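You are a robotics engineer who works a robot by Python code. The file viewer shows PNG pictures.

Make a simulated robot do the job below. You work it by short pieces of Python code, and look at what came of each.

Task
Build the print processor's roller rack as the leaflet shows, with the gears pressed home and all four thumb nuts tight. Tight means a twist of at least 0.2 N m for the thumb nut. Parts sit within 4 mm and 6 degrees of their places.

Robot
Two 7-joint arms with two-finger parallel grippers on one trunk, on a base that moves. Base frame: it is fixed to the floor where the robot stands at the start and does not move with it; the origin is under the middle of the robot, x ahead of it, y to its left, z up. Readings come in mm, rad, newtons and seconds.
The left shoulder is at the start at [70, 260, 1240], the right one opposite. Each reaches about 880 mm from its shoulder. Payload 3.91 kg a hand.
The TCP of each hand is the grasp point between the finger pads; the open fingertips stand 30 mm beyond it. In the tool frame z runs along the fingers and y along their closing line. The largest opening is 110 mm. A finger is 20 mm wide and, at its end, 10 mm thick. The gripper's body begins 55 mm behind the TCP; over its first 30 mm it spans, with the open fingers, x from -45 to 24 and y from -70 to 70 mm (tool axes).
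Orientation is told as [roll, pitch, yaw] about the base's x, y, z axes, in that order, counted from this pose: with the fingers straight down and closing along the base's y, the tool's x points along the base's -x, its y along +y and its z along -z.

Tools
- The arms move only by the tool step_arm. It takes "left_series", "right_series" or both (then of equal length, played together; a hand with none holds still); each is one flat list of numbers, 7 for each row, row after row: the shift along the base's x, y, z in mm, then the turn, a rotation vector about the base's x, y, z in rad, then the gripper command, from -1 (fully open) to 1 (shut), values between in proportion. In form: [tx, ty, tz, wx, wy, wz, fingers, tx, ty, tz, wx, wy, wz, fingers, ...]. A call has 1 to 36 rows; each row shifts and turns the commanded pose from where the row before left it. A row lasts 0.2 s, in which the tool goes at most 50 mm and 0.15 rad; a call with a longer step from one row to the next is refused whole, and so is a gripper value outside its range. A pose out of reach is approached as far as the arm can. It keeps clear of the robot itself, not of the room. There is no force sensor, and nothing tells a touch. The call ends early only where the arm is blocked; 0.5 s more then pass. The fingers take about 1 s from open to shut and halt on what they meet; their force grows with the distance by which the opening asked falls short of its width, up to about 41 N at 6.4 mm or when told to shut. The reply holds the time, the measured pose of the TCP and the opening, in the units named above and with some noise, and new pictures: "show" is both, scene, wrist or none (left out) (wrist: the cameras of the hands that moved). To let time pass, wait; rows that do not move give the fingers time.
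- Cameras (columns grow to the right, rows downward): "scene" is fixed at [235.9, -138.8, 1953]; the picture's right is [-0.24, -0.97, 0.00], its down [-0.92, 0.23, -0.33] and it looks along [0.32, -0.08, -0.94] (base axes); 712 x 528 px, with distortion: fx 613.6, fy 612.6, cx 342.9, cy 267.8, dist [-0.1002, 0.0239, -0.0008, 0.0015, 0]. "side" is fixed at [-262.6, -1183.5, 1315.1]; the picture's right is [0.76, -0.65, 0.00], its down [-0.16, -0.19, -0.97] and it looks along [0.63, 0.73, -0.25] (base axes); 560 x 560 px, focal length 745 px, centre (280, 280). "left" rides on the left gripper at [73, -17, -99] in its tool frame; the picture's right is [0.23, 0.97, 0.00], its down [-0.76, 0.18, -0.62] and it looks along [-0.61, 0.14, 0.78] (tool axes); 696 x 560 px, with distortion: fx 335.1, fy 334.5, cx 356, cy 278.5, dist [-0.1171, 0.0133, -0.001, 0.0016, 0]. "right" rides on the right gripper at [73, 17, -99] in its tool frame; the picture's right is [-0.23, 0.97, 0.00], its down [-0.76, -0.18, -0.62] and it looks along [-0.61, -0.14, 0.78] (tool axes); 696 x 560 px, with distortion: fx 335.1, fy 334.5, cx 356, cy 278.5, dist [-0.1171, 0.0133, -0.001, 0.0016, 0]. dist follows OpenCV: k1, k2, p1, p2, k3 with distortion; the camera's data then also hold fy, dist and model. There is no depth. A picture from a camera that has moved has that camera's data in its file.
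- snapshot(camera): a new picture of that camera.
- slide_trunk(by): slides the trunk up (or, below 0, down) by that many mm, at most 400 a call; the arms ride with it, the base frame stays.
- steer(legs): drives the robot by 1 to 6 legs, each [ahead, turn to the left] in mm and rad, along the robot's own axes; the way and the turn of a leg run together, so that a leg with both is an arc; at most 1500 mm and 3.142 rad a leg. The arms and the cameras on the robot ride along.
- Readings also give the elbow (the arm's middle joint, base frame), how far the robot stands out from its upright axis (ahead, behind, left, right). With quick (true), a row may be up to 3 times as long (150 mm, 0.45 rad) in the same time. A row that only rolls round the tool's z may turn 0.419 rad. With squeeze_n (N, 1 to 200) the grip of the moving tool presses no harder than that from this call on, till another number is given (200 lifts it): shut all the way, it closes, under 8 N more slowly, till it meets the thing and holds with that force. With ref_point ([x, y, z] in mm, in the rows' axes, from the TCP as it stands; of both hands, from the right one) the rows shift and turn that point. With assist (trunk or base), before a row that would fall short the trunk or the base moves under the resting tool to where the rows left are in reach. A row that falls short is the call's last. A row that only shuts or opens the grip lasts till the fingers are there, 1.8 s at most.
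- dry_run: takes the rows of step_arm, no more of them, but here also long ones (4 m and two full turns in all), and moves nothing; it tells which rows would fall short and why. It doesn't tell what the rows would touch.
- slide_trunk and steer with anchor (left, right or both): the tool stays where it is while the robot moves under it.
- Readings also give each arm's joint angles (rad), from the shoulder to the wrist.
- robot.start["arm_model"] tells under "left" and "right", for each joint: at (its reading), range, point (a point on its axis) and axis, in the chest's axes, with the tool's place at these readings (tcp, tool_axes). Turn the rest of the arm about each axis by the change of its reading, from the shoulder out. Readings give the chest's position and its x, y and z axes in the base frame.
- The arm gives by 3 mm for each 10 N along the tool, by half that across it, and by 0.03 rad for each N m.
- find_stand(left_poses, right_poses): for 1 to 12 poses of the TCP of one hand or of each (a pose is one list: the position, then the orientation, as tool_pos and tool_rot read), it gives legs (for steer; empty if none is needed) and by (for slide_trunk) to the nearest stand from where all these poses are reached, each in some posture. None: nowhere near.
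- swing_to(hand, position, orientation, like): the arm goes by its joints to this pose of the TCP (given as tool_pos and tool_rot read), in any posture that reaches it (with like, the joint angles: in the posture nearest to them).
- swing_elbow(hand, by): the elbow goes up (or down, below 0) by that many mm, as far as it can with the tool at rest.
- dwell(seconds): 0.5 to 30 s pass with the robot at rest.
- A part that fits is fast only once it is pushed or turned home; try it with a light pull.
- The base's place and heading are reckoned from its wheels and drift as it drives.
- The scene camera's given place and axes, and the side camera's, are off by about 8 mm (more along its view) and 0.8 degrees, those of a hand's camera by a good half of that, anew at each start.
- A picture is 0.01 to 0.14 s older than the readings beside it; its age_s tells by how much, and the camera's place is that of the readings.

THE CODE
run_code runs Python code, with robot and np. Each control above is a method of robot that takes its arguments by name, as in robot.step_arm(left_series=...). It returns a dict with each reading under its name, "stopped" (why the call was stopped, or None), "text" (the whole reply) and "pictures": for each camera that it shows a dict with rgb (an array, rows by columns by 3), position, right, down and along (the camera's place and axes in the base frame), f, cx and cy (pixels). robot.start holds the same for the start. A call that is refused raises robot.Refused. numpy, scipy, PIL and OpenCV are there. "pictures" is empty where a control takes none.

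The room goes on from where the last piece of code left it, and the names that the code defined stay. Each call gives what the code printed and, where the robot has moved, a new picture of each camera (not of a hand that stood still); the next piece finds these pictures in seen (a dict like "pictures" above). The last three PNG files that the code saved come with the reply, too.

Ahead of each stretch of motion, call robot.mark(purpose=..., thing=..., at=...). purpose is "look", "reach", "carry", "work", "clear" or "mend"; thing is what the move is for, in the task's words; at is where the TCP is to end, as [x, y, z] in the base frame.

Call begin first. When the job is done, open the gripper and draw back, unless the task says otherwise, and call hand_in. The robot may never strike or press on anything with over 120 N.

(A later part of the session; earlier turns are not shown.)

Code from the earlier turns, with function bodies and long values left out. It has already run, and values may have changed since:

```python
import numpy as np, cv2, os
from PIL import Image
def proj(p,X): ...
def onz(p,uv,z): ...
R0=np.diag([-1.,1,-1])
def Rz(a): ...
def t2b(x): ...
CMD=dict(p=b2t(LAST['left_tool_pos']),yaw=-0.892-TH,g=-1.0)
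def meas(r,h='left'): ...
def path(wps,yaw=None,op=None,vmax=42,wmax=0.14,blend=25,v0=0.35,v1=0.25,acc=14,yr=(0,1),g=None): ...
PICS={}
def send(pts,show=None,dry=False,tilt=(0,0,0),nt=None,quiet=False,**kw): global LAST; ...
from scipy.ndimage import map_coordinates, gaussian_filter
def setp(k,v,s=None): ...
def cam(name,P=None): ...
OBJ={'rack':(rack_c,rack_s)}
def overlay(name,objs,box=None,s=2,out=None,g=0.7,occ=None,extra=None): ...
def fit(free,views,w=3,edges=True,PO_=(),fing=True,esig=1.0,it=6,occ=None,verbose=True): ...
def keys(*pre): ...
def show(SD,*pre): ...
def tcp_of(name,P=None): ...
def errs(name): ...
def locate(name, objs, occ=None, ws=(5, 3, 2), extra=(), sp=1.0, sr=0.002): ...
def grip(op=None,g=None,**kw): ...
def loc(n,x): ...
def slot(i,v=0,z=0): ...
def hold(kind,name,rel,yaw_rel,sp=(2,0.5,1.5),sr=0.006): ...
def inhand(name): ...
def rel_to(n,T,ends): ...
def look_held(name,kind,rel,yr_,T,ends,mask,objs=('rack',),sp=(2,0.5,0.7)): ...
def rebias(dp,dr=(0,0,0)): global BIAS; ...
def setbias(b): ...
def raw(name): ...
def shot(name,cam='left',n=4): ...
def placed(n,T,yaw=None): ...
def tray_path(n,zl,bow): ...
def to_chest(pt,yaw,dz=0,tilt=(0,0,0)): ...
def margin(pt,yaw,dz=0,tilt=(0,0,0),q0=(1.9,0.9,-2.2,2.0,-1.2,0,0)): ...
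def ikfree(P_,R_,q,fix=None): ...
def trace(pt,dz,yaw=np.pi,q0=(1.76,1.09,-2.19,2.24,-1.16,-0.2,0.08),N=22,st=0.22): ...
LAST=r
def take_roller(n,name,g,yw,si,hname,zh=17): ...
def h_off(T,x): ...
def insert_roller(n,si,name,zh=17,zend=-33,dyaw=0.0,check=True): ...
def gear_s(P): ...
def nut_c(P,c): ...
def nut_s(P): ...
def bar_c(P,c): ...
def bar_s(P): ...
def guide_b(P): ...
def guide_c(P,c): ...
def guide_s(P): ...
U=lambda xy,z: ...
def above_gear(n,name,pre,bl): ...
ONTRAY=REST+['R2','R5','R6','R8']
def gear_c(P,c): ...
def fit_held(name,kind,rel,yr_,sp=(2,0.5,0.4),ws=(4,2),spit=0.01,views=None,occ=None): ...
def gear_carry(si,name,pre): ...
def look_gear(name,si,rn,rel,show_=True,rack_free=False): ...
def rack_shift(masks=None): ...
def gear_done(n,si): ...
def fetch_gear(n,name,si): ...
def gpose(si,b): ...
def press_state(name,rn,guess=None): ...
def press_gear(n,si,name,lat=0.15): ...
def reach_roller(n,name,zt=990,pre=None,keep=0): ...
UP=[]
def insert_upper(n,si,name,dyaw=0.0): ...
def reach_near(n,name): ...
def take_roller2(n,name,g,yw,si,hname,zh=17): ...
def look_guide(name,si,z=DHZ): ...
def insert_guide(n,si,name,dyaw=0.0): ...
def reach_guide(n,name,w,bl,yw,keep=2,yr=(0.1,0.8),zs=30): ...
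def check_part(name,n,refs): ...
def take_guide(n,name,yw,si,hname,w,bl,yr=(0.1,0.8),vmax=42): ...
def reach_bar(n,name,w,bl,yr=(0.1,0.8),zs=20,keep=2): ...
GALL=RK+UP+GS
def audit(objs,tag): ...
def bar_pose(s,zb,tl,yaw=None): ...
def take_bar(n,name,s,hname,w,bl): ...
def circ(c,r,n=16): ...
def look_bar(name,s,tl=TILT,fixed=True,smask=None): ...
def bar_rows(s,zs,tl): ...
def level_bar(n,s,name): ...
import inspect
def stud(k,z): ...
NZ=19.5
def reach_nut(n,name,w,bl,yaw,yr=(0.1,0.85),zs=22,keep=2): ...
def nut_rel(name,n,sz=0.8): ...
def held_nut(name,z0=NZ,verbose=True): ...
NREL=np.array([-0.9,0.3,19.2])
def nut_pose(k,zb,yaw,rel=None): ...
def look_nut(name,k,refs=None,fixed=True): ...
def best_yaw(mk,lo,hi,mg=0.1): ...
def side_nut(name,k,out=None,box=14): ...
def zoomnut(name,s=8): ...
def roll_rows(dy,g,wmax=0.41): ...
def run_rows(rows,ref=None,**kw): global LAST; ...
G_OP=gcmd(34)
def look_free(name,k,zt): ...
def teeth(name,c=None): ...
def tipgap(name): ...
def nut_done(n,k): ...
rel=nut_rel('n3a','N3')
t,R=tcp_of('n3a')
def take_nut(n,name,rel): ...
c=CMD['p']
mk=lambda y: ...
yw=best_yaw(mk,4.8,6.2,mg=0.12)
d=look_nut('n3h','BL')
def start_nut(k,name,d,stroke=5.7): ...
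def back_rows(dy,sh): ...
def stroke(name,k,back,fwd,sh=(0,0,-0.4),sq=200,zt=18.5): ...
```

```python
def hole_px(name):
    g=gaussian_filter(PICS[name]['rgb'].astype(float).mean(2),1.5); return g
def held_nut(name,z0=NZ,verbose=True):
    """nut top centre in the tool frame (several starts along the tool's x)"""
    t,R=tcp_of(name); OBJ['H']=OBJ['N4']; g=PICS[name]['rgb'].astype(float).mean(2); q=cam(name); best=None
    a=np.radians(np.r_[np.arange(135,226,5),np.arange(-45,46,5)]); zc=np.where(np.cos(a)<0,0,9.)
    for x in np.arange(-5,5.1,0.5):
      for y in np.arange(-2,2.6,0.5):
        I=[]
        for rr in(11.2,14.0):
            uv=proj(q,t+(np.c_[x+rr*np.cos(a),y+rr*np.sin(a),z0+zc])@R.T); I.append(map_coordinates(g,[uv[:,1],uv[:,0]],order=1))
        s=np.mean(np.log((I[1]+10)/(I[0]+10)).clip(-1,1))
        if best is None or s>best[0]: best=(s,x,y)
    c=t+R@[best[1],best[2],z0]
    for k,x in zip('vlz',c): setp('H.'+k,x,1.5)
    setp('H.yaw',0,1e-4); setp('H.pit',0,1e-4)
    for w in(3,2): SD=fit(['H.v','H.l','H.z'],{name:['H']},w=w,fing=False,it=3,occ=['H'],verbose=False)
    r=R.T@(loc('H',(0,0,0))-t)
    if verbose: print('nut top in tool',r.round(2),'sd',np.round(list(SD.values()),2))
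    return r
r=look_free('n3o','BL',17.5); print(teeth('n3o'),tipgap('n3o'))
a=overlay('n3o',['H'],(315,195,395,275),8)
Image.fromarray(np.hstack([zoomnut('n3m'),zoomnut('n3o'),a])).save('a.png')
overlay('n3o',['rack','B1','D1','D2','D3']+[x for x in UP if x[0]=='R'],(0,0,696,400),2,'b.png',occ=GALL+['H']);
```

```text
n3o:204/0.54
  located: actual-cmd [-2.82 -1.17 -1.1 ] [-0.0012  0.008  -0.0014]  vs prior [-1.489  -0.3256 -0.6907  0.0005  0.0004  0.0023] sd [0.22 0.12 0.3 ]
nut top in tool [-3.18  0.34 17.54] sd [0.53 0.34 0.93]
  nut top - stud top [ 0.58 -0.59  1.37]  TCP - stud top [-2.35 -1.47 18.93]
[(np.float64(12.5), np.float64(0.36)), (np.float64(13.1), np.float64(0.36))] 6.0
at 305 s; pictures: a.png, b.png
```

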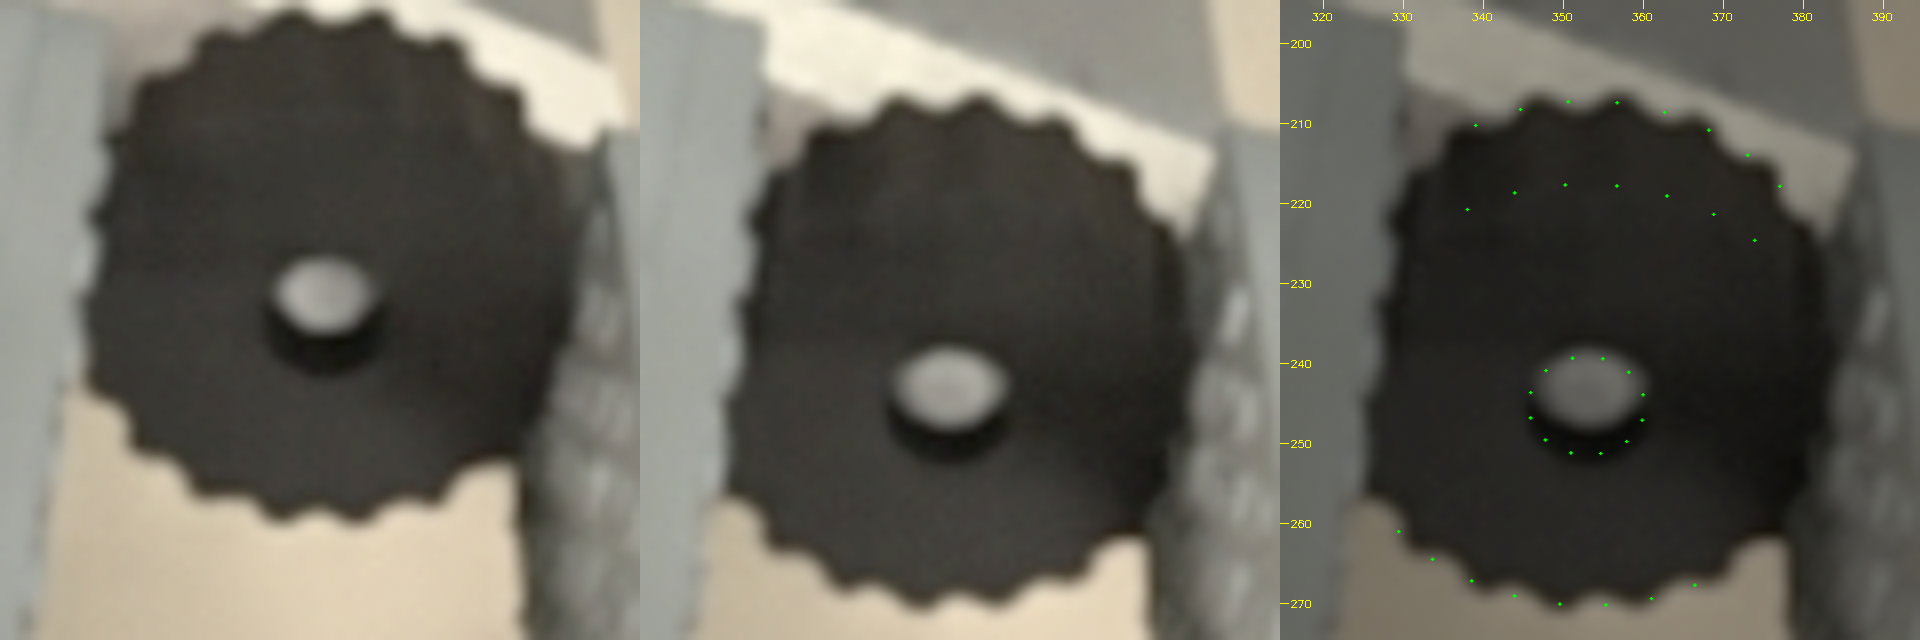

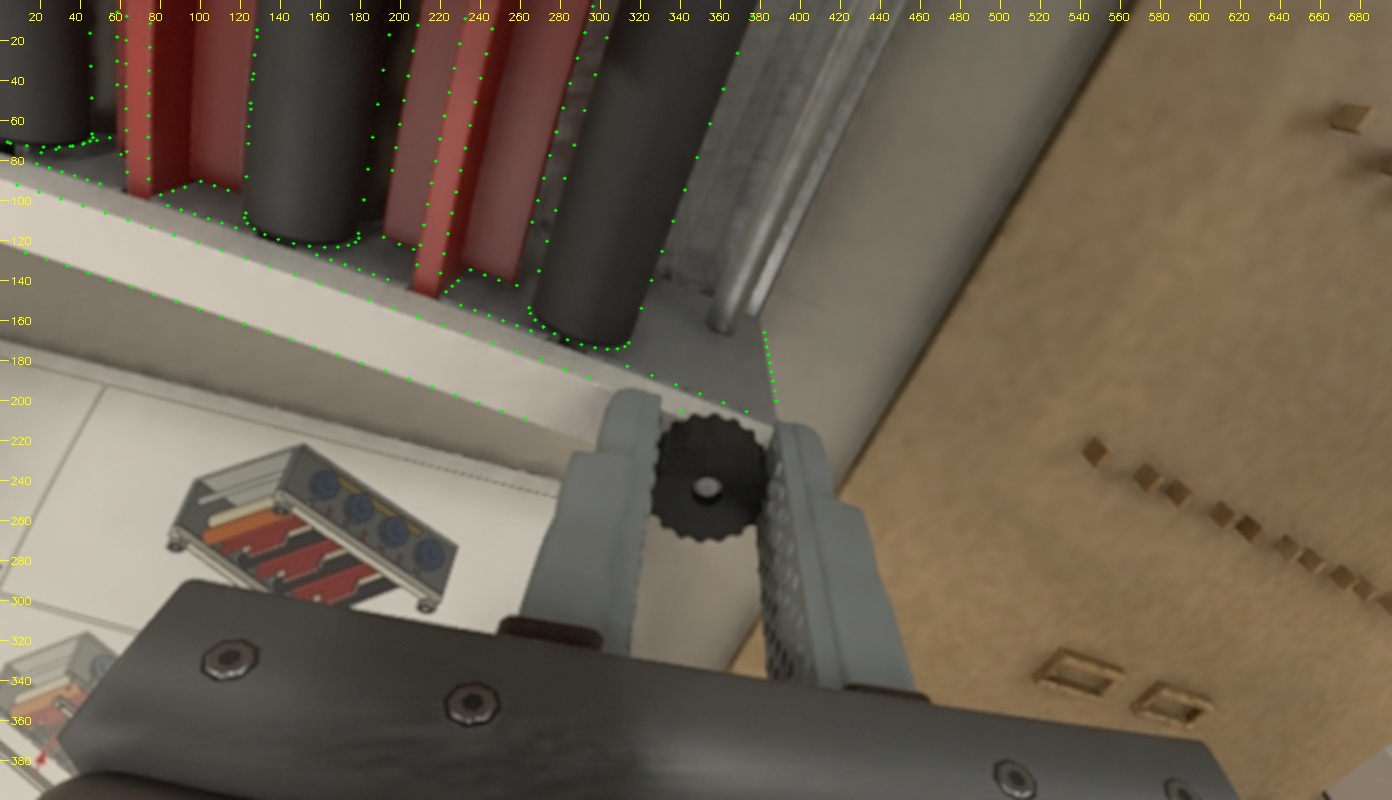

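```python
def wind(name,k,back,sh=(0,0,0),zt=18.5):
    run_rows(back_rows(back,sh) if np.any(sh) else [[0,0,0,0,0,0,G_OP]]+roll_rows(back,G_OP))
    shot(name); r=look_free(name,k,zt); t,R=tcp_of(name); return t-stud(k,26),r
def turn(name,k,fwd,off=None,ztop=None,sq=200,zt=18.5,close=True):
    pre=[]
    if close:
        pre=[[0,0,0,0,0,0,1]]
        if off is not None:
            sh=-0.7*np.r_[off[:2],off[2]-(ztop+zt)]
            if np.linalg.norm(sh)>0.7: pre=[[*sh,0,0,0,1]]+pre
    run_rows(pre+roll_rows(-fwd,1),squeeze_n=sq)
    shot(name); r=look_free(name,k,zt); lag=meas(LAST)[1][2]; print('  ',[(float(a),float(b)) for a,b in teeth(name)],tipgap(name),'lag %.4f %.4f'%(lag,raw(name)[5])); return lag
def centre(name,k,ztop):
    """TCP minus nut axis, from the picture, with the nut's height taken as known"""
    t,R=tcp_of(name); cp=cam(name)['position']; h=loc('H',(0,0,0)); zz=stud(k,26)[2]+ztop; h2=cp+(h-cp)*(zz-cp[2])/(h[2]-cp[2])
    o=t+R@[0,0.35,0]-0.5*(h2+stud(k,26)); o[2]=t[2]-stud(k,26)[2]; print('  off',o.round(2)); return o
wind('n3p','BL',5.5); off=centre('n3p','BL',2.8)
turn('n3q','BL',5.6,off,2.4)
Image.fromarray(np.hstack([zoomnut('n3p'),zoomnut('n3q')])).save('a.png')
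```

```text
t309.3 n16 cmd [663.4 -61.3 982. ] yaw 5.680 err [ 1.3 -1.6 -1.2] [-0.0005  0.0064  0.0028] open 34.2 q [ 1.65  0.54 -1.94  1.71 -1.23  0.02  2.69]
  cam-derived err [ 1.2 -1.   0.8] [0.0012 0.0055 0.0049]
n3p:362/0.47
  located: actual-cmd [-0.38 -0.98 -0.41] [0.002  0.0058 0.0039]  vs prior [-1.6335  0.3153 -0.1987  0.0017 -0.0002  0.0001] sd [0.18 0.1  0.21]
nut top in tool [ 0.4   0.49 17.21] sd [0.41 0.23 0.79]
  nut top - stud top [-0.05 -0.62  2.41]  TCP - stud top [ 0.1  -1.28 19.61]
  off [ 0.44 -0.73 19.61]
t313.0 n17 cmd [663.1 -60.8 982.9] yaw 0.080 err [-0.1 -1.3 -2. ] [ 0.0021 -0.0018 -0.0044] open 23.1 q [ 1.81  0.46 -2.25  1.76 -0.98  0.11 -2.83]
  cam-derived err [-1.5 -0.1  0. ] [ 0.0025 -0.0013 -0.0042]
n3q:218/0.45
  located: actual-cmd [-1.81 -1.26 -1.69] [ 0.0027 -0.0017 -0.001 ]  vs prior [-0.9825 -0.5374 -0.7008  0.0004 -0.0001  0.0033] sd [0.19 0.11 0.26]
nut top in tool [-1.25 -0.02 18.39] sd [0.56 0.36 0.94]
  nut top - stud top [-0.35 -0.92  0.85]  TCP - stud top [-1.63 -1.05 19.24]
   [(6.8, 0.31), (10.0, 0.34)] 4.5 lag -0.0044 0.0020
at 313 s; pictures: scene, left, side, a.png
```

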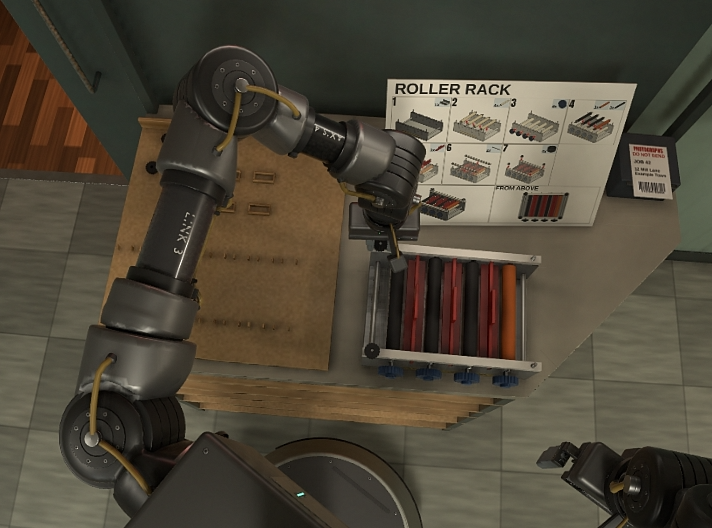

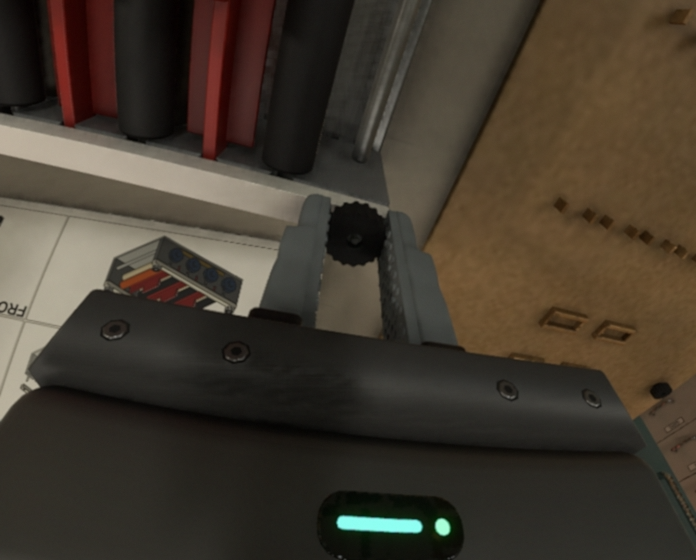

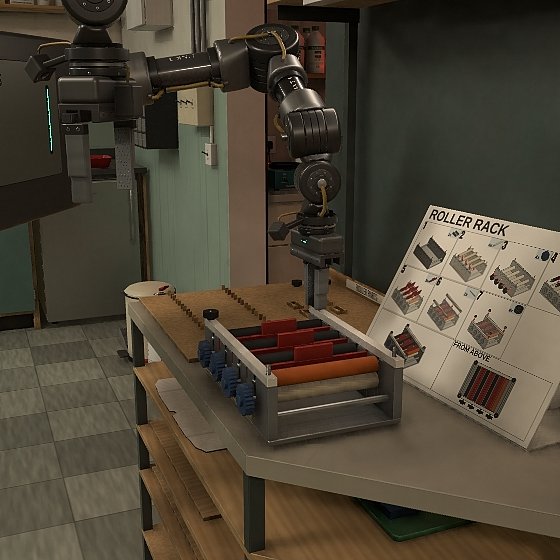

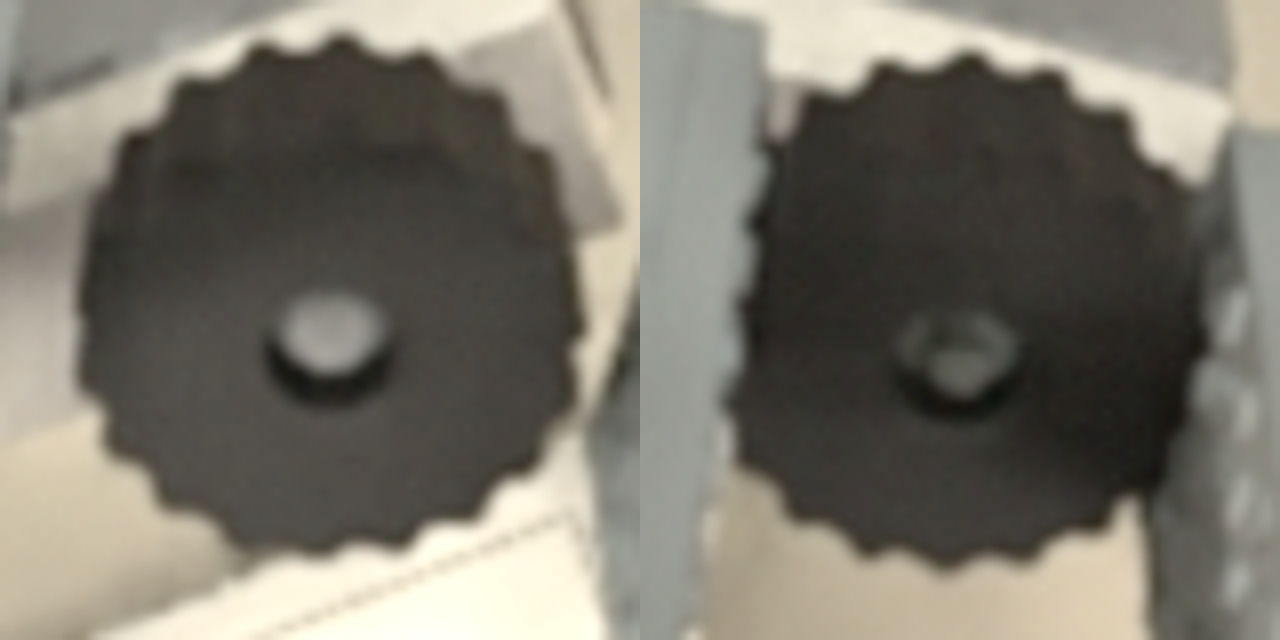

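```python
wind('n3r','BL',5.7); off=centre('n3r','BL',1.9)
turn('n3s','BL',5.65,off,1.5)
wind('n3t','BL',5.7); off=centre('n3t','BL',1.0)
turn('n3u','BL',3.7,off,0.7,sq=22)
Image.fromarray(np.hstack([zoomnut('n3s'),zoomnut('n3t'),zoomnut('n3u')])).save('a.png')
```

```text
t317.3 n16 cmd [663.1 -60.8 982.9] yaw 5.780 err [-0.5 -2.  -0.5] [-0.0012  0.0041 -0.0012] open 34.0 q [ 1.59  0.55 -1.9   1.7  -1.25 -0.02  2.76]
  cam-derived err [ 0.1 -1.   0.5] [-0.0016  0.0033  0.002 ]
n3r:379/0.49
  located: actual-cmd [-1.55 -1.06 -0.64] [-0.0011  0.0024  0.0015]  vs prior [-1.3448  0.4349 -0.6372  0.0003 -0.0013  0.0011] sd [0.15 0.1  0.23]
nut top in tool [ 0.01  0.47 18.15] sd [0.38 0.16 0.7 ]
  nut top - stud top [-1.2  -0.46  2.13]  TCP - stud top [-1.38 -0.85 20.28]
  off [-0.68 -0.3  20.28]
t321.7 n16 cmd [663.1 -60.8 982.9] yaw 0.130 err [ 0.2 -0.4 -1.5] [-0.0007 -0.0021 -0.0034] open 24.3 q [ 1.76  0.47 -2.23  1.74 -0.98  0.08 -2.8 ]
  cam-derived err [ 0.1  0.1 -0.9] [ 0.0001 -0.0021 -0.0037]
n3s:222/0.62
  located: actual-cmd [-1.3  -1.16 -1.4 ] [-0.0003 -0.002  -0.0007]  vs prior [-1.4132 -0.996  -0.2179 -0.      0.0001  0.0028] sd [0.19 0.11 0.26]
nut top in tool [-0.16  0.15 18.92] sd [0.53 0.33 0.92]
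  nut top - stud top [-0.94 -0.79  0.6 ]  TCP - stud top [-1.12 -0.96 19.53]
   [(13.8, 0.38), (14.8, 0.32)] 3.5 lag -0.0034 0.0023
t325.9 n16 cmd [663.1 -60.8 982.9] yaw 5.830 err [ 1.5 -0.9 -0.7] [-0.0027 -0.0009  0.0018] open 34.3 q [ 1.59  0.55 -1.89  1.7  -1.26 -0.02  2.82]
  cam-derived err [-0.4  0.   1.3] [-0.0031 -0.0029  0.0016]
n3t:363/0.50
  located: actual-cmd [-1.09 -1.29 -0.45] [-0.0016 -0.0025  0.0019]  vs prior [-1.6741 -0.833  -0.7205  0.0013 -0.0006  0.0002] sd [0.16 0.1  0.22]
nut top in tool [ 0.81  0.43 19.1 ] sd [0.4  0.14 0.67]
  nut top - stud top [-1.41 -0.38  1.38]  TCP - stud top [-0.92 -1.08 20.48]
  off [-0.17 -0.55 20.48]
t330.2 n13 cmd [663.2 -60.4 982. ] yaw 2.130 err [ 0.3 -2.  -1.2] [ 0.0036 -0.0001  0.0076] open 23.3 q [ 1.74  0.48 -2.19  1.73 -1.02  0.07 -0.8 ]
  cam-derived err [ 1.5 -2.   0.7] [ 0.0032 -0.0002  0.0047]
n3u:477/0.52
  located: actual-cmd [-0.06 -2.21  0.51] [ 0.0036 -0.0003  0.0042]  vs prior [-0.962  -0.2089  0.7353  0.0002 -0.0002 -0.0019] sd [0.09 0.11 0.23]
nut top in tool [-0.57  0.4  19.12] sd [0.44 0.45 0.97]
  nut top - stud top [-0.4  -1.28  1.42]  TCP - stud top [ 0.24 -1.62 20.54]
   [(15.5, 0.26), (15.0, 0.17)] 3.3 lag 0.0076 0.0072
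at 330 s; pictures: scene, left, side, a.png
```

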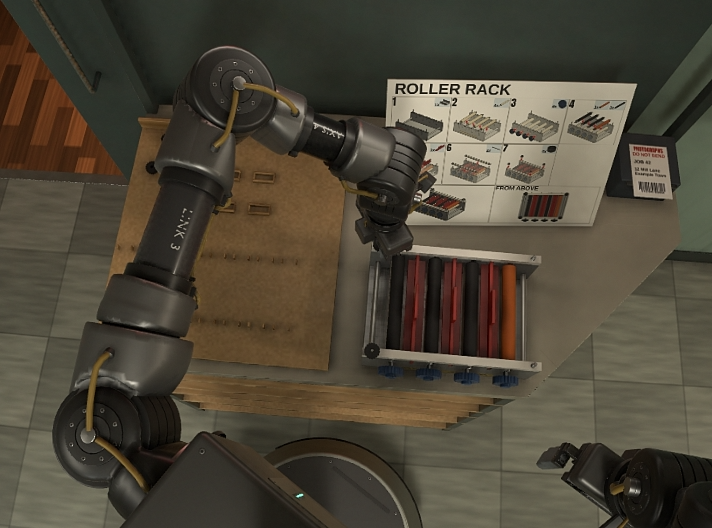

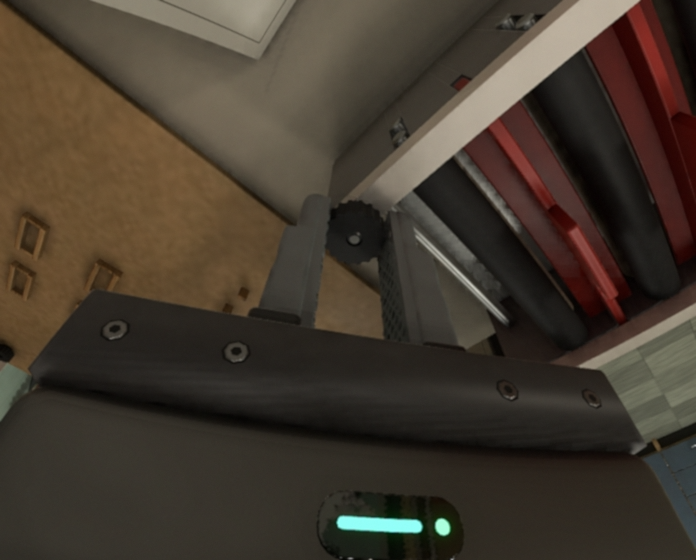

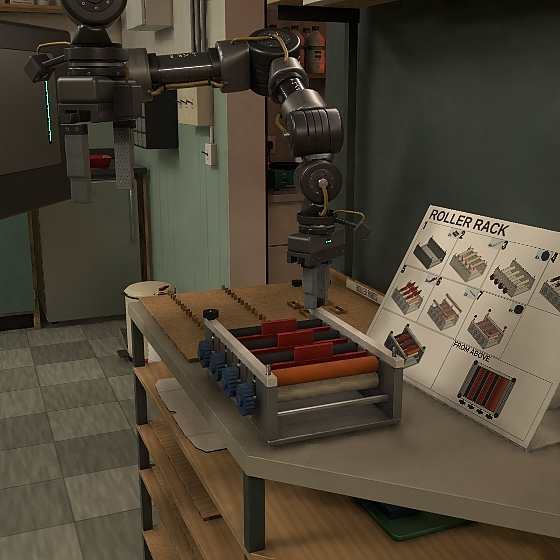

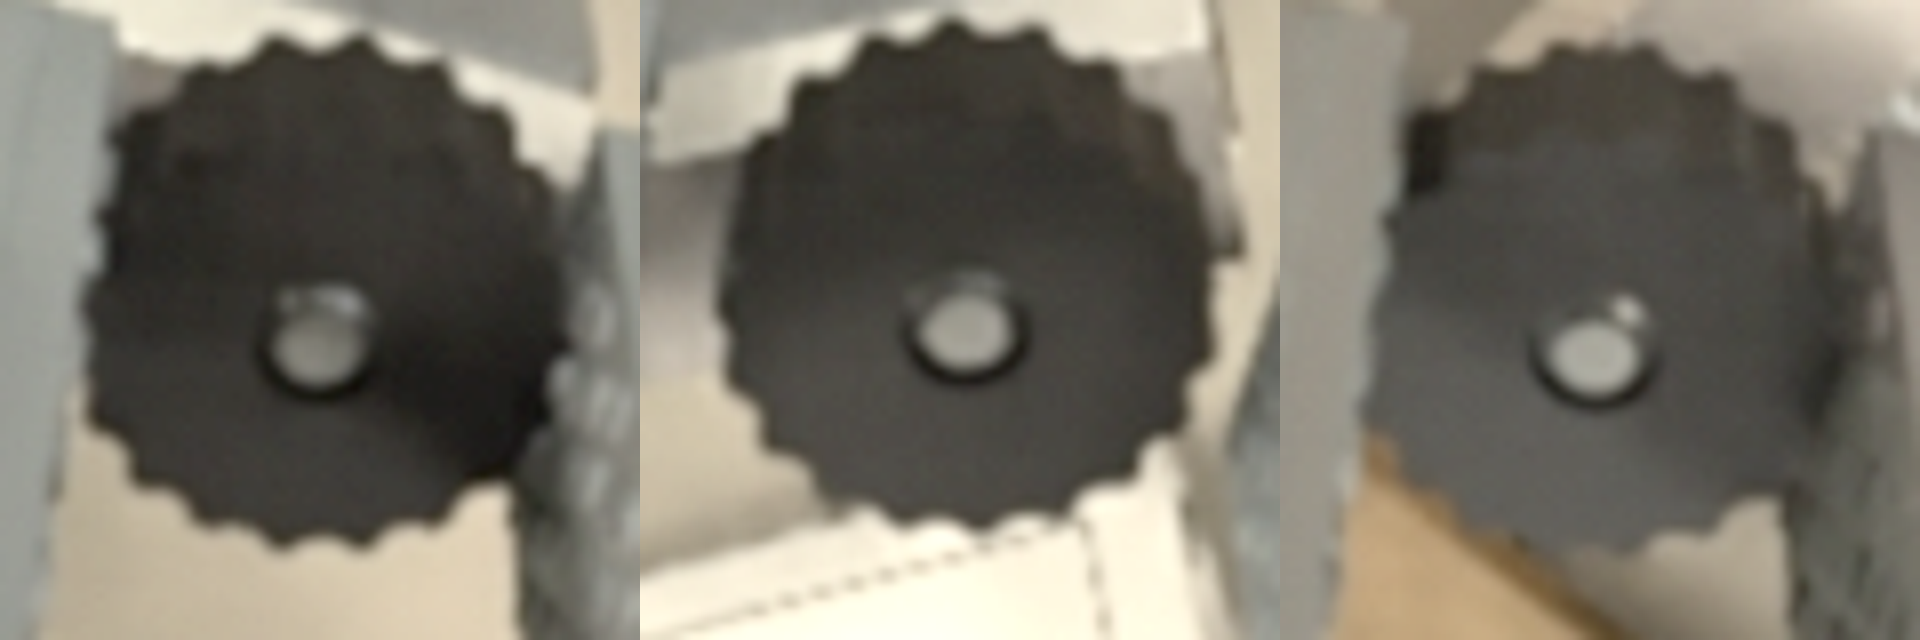

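```python
def twist(name,k,a,sq=40,first=True):
    run_rows(([[0,0,0,0,0,0,1]] if first else [])+[[0,0,0,0,0,-a/2,1]]*2,squeeze_n=sq)
    shot(name); r=look_free(name,k,18.7); lag=meas(LAST)[1][2]; print('  ',[(float(a),float(b)) for a,b in teeth(name)],tipgap(name),'lag %.4f %.4f'%(lag,raw(name)[5])); return lag
twist('n3v','BL',0.18)
Image.fromarray(np.hstack([zoomnut('n3u'),zoomnut('n3v')])).save('a.png')
```

```text
t331.3 n3 cmd [663.2 -60.4 982. ] yaw 1.950 err [ 0.2 -1.9 -1.2] [-0.0007  0.0019  0.0076] open 23.3 q [ 1.75  0.48 -2.2   1.74 -1.    0.08 -0.98]
  cam-derived err [ 1.1 -0.5  0.2] [ 0.0015 -0.0001  0.0058]
n3v:393/0.52
  located: actual-cmd [-0.53 -2.2  -0.76] [0.0012 0.0012 0.0066]  vs prior [-1.2057 -0.9843 -0.2399  0.0009  0.0003 -0.0001] sd [0.09 0.11 0.25]
nut top in tool [-0.53  0.85 18.75] sd [0.32 0.49 0.95]
  nut top - stud top [-1.25 -1.41  0.53]  TCP - stud top [-0.24 -1.6  19.27]
   [(1.5, 0.41), (13.2, 0.33)] 3.4 lag 0.0076 0.0096
at 331 s; pictures: scene, left, side, a.png
```

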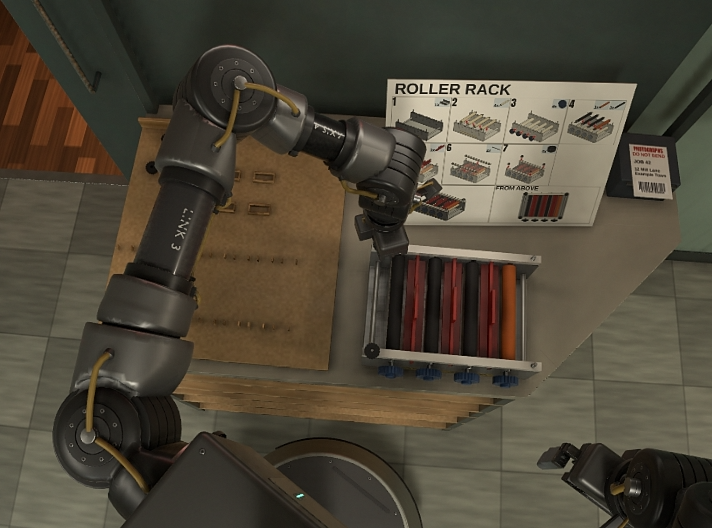

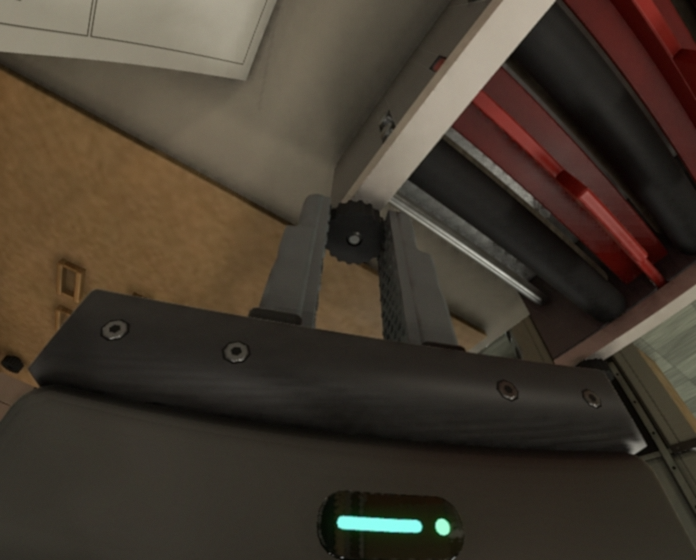

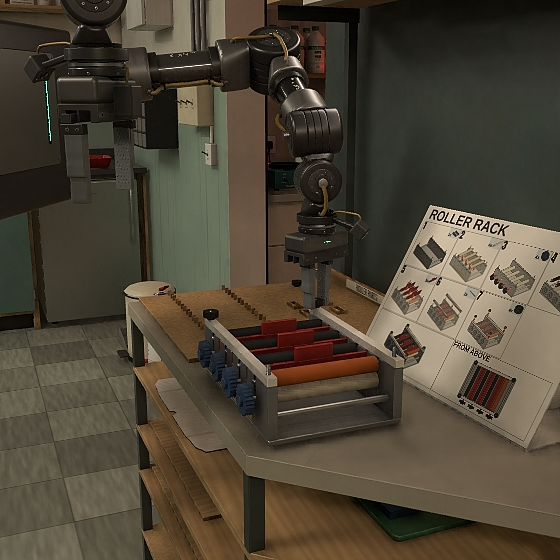

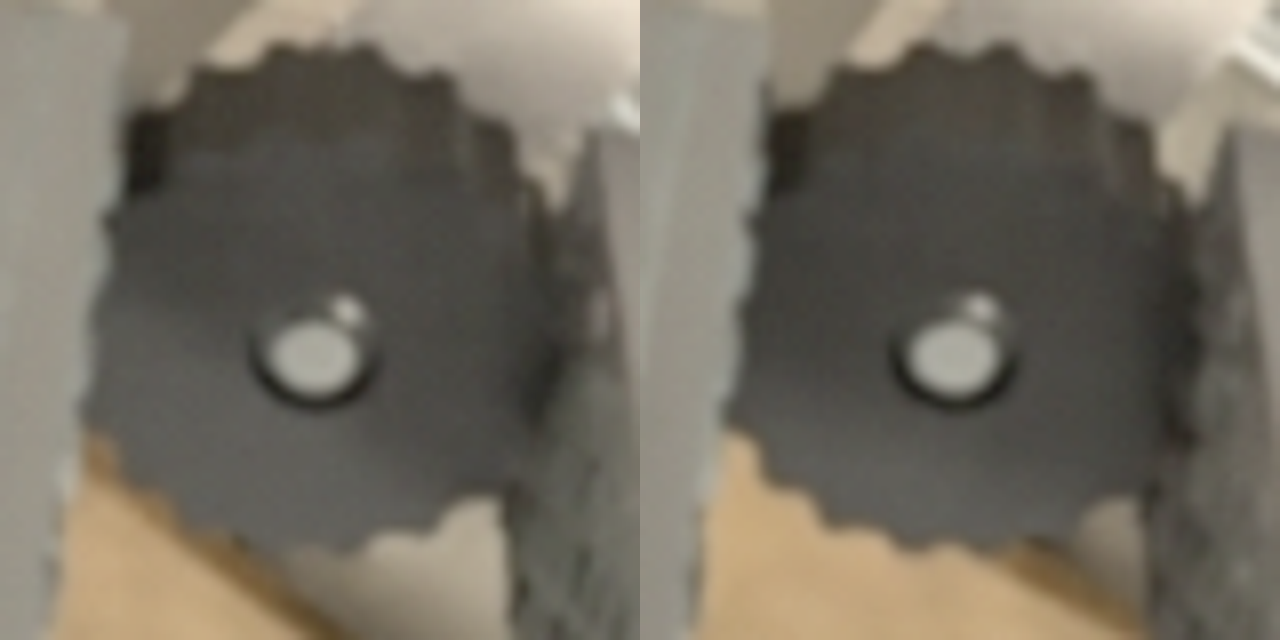

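```python
turn('n3w','BL',1.1,sq=22,close=False)
Image.fromarray(np.hstack([zoomnut('n3v'),zoomnut('n3w')])).save('a.png')
```

```text
t332.5 n4 cmd [663.2 -60.4 982. ] yaw 0.850 err [-0.2 -1.9 -1.3] [ 0.0009 -0.0021  0.0116] open 23.8 q [ 1.74  0.48 -2.2   1.73 -1.    0.07 -2.07]
  cam-derived err [ 0.6 -1.4  1.3] [ 0.0023 -0.0019  0.0113]
n3w:103/0.39
  located: actual-cmd [ 0.34 -2.39  0.15] [ 0.0012 -0.0011  0.0124]  vs prior [ 0.1629 -0.7356  0.1503 -0.0004  0.0009  0.0009] sd [0.16 0.13 0.43]
nut top in tool [-0.52  0.13 19.02] sd [0.33 0.51 0.92]
  nut top - stud top [ 0.89 -1.3   1.16]  TCP - stud top [ 0.64 -1.8  20.18]
   [(14.5, 0.33), (15.3, 0.28)] 2.4 lag 0.0116 0.0154
at 333 s; pictures: scene, left, side, a.png
```

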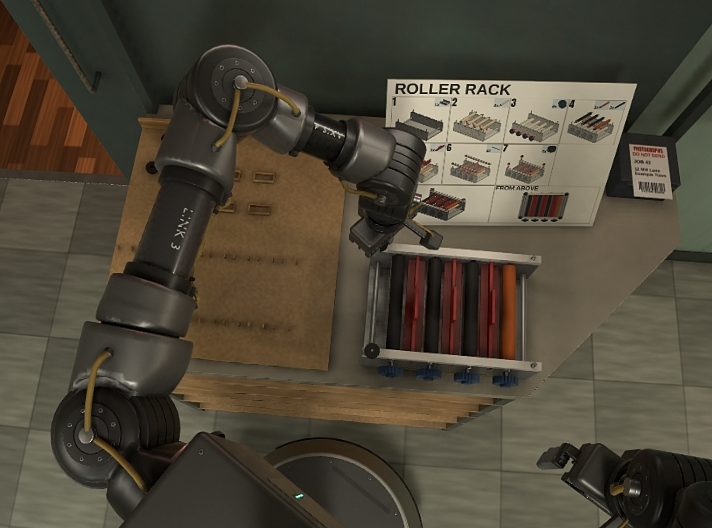

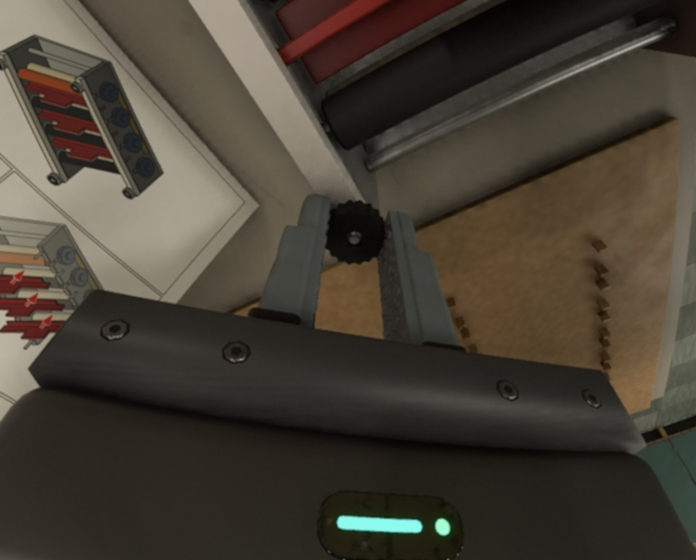

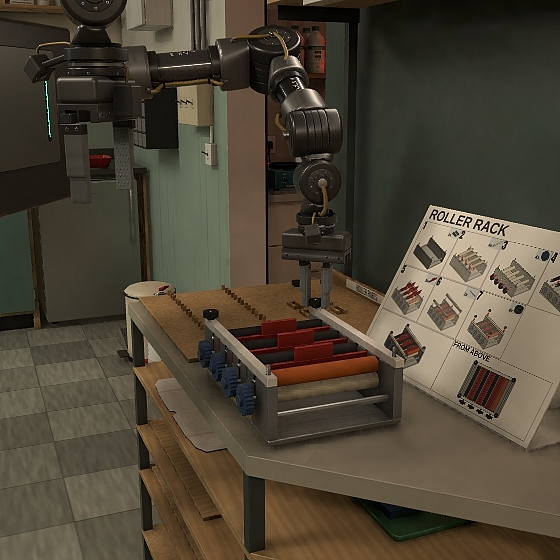

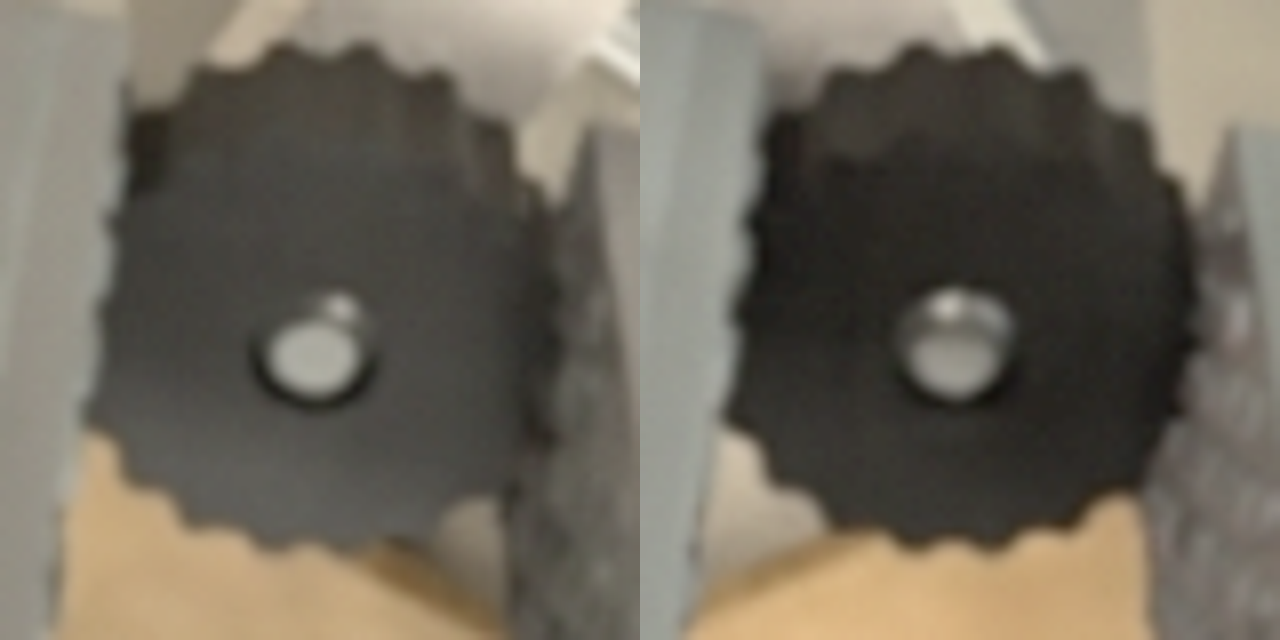

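```python
twist('n3x','BL',0.2)
Image.fromarray(np.hstack([zoomnut('n3w'),zoomnut('n3x')])).save('a.png')
```

```text
t333.5 n3 cmd [663.2 -60.4 982. ] yaw 0.650 err [-0.3 -1.8 -1.3] [-0.0004 -0.0028  0.0106] open 23.0 q [ 1.74  0.48 -2.2   1.73 -1.01  0.06 -2.27]
  cam-derived err [-1.5 -2.   0.5] [ 0.0005 -0.0023  0.0113]
n3x:121/0.51
  located: actual-cmd [-1.85 -2.14 -0.32] [-0.0001 -0.0026  0.0111]  vs prior [-0.92   -0.2346  0.0766 -0.0002 -0.0001  0.0002] sd [0.2  0.13 0.39]
nut top in tool [-0.45  0.09 18.95] sd [0.41 0.46 0.95]
  nut top - stud top [-1.2  -1.21  0.77]  TCP - stud top [-1.56 -1.55 19.71]
   [(14.9, 0.3), (15.0, 0.28)] 2.8 lag 0.0106 0.0141
at 334 s; pictures: scene, left, side, a.png
```

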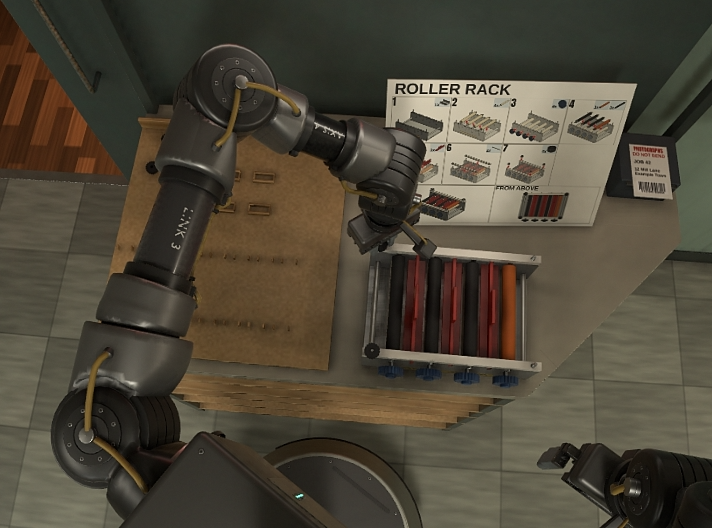

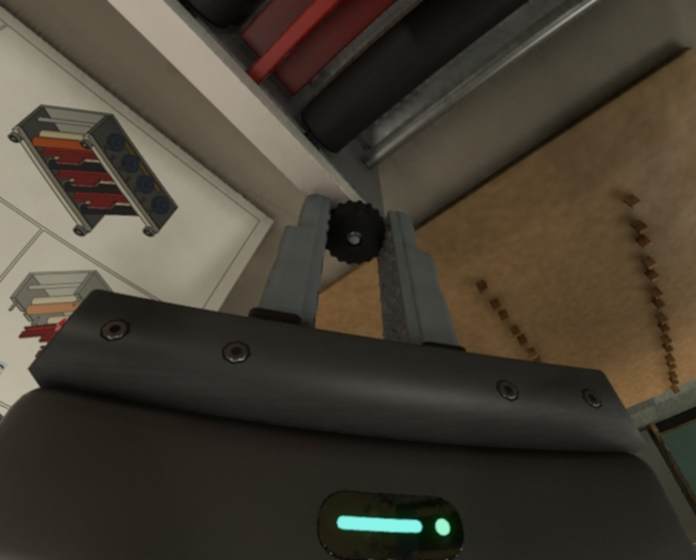

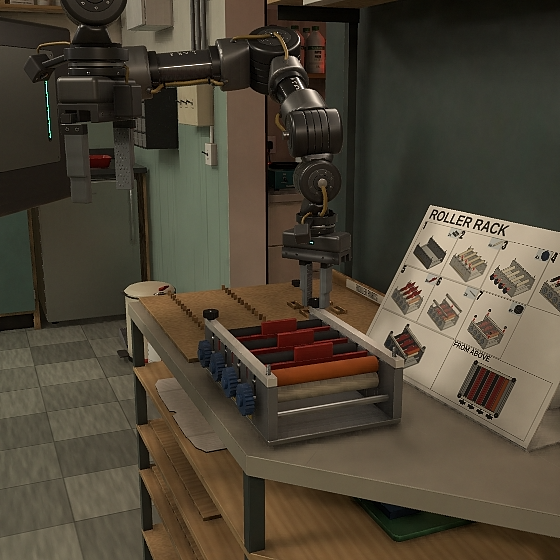

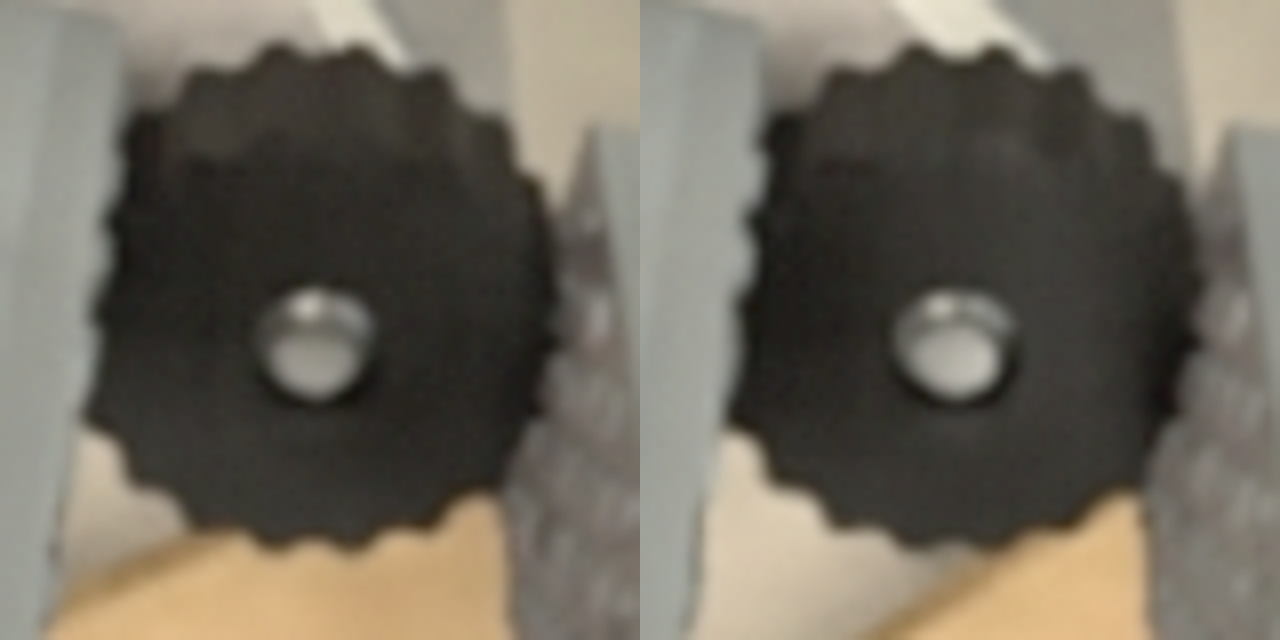

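```python
turn('n3y','BL',0.47,sq=22,close=False)
Image.fromarray(np.hstack([zoomnut('n3x'),zoomnut('n3y')])).save('a.png')
```

```text
t334.5 n3 cmd [663.2 -60.4 982. ] yaw 0.180 err [ 1.1 -1.3 -2. ] [ 0.0007 -0.0039  0.0056] open 25.2 q [ 1.77  0.46 -2.26  1.74 -0.96  0.08 -2.74]
  cam-derived err [-0.  -0.6  0.5] [ 0.001  -0.0028  0.0033]
n3y:186/0.48
  located: actual-cmd [-0.64 -1.74 -0.94] [ 0.0016 -0.0029  0.0052]  vs prior [-1.1577 -0.7863 -0.1922  0.0008  0.0004  0.0008] sd [0.21 0.12 0.3 ]
nut top in tool [-0.41  0.22 19.21] sd [0.51 0.29 0.89]
  nut top - stud top [ 0.08 -0.83 -0.12]  TCP - stud top [-0.34 -1.15 19.09]
   [(12.5, 0.38), (13.4, 0.33)] 2.5 lag 0.0056 0.0082
at 334 s; pictures: scene, left, side, a.png
```

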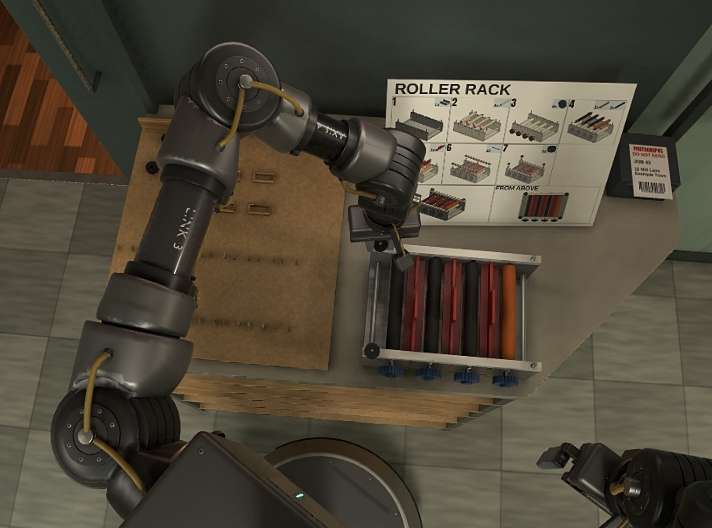

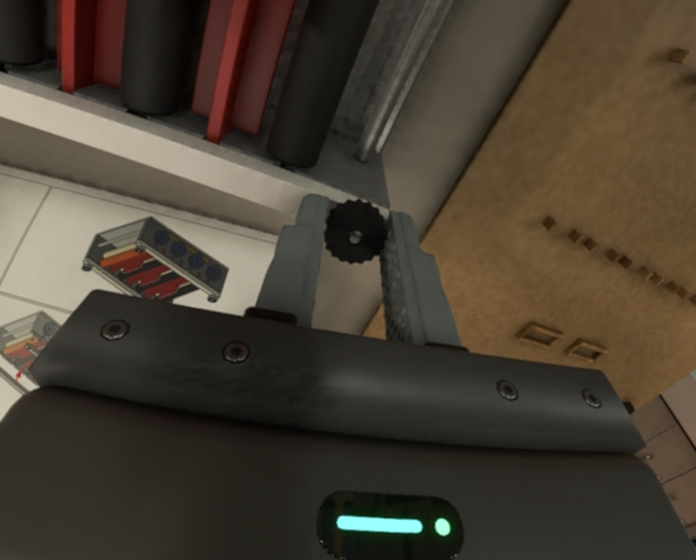

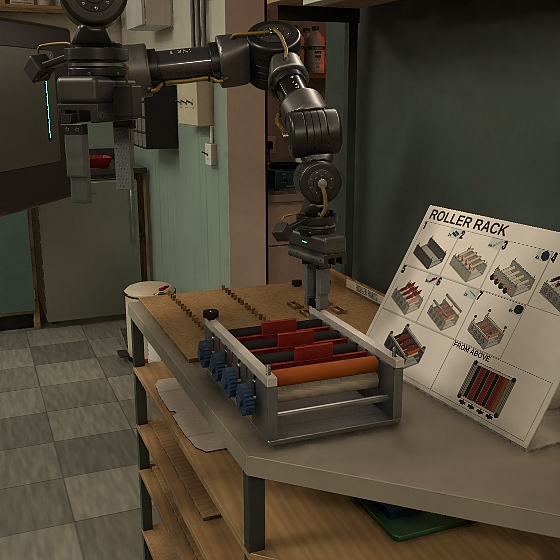

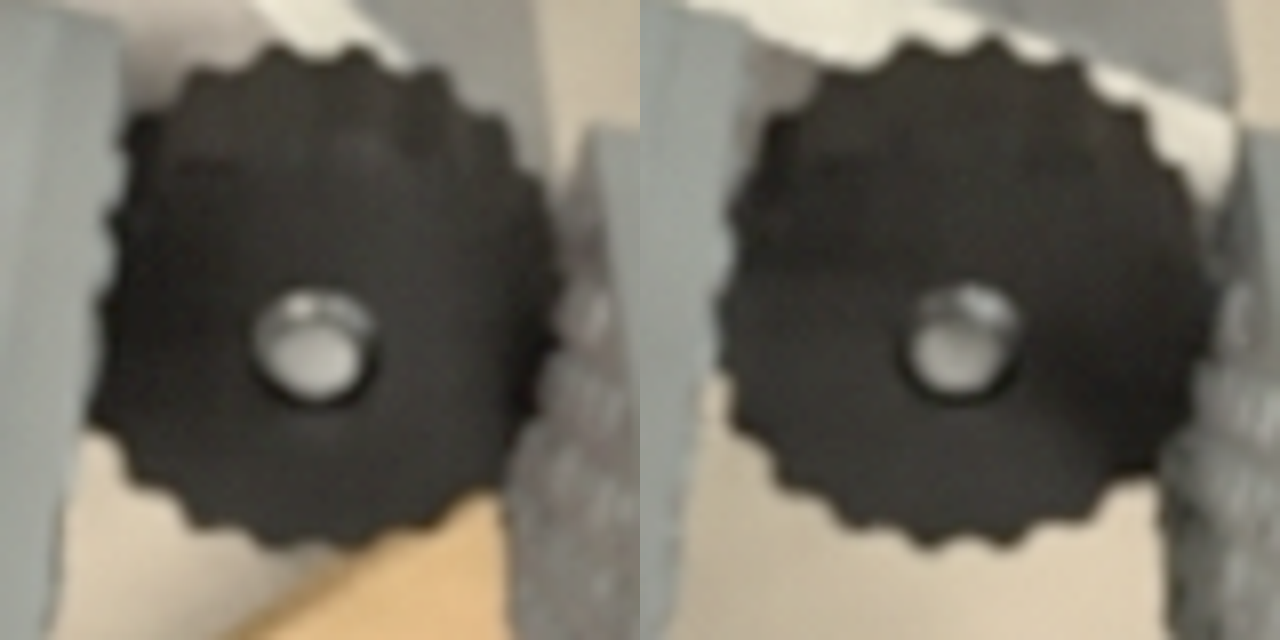

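```python
l1=twist('n3z','BL',0.18)
Image.fromarray(np.hstack([zoomnut('n3y'),zoomnut('n3z')])).save('a.png')
```

```text
t335.4 n3 cmd [663.2 -60.4 982. ] yaw 0.000 err [ 1.5 -1.4 -2.1] [-0.      0.004   0.0036] open 23.9 q [ 1.78  0.45 -2.28  1.73 -0.94  0.1  -2.91]
  cam-derived err [ 0.4 -1.  -0.3] [0.001  0.0033 0.0029]
n3z:238/0.67
  located: actual-cmd [-0.45 -1.63 -0.88] [0.0016 0.0036 0.0046]  vs prior [-1.4044 -0.4498  0.3379  0.0011 -0.0001  0.0013] sd [0.17 0.12 0.28]
nut top in tool [ 0.03  0.18 19.12] sd [0.54 0.23 0.91]
  nut top - stud top [-0.26 -0.83  0.03]  TCP - stud top [-0.16 -1.04 19.15]
   [(3.6, 0.31), (4.5, 0.31)] 5.9 lag 0.0036 0.0076
at 335 s; pictures: scene, left, side, a.png
```

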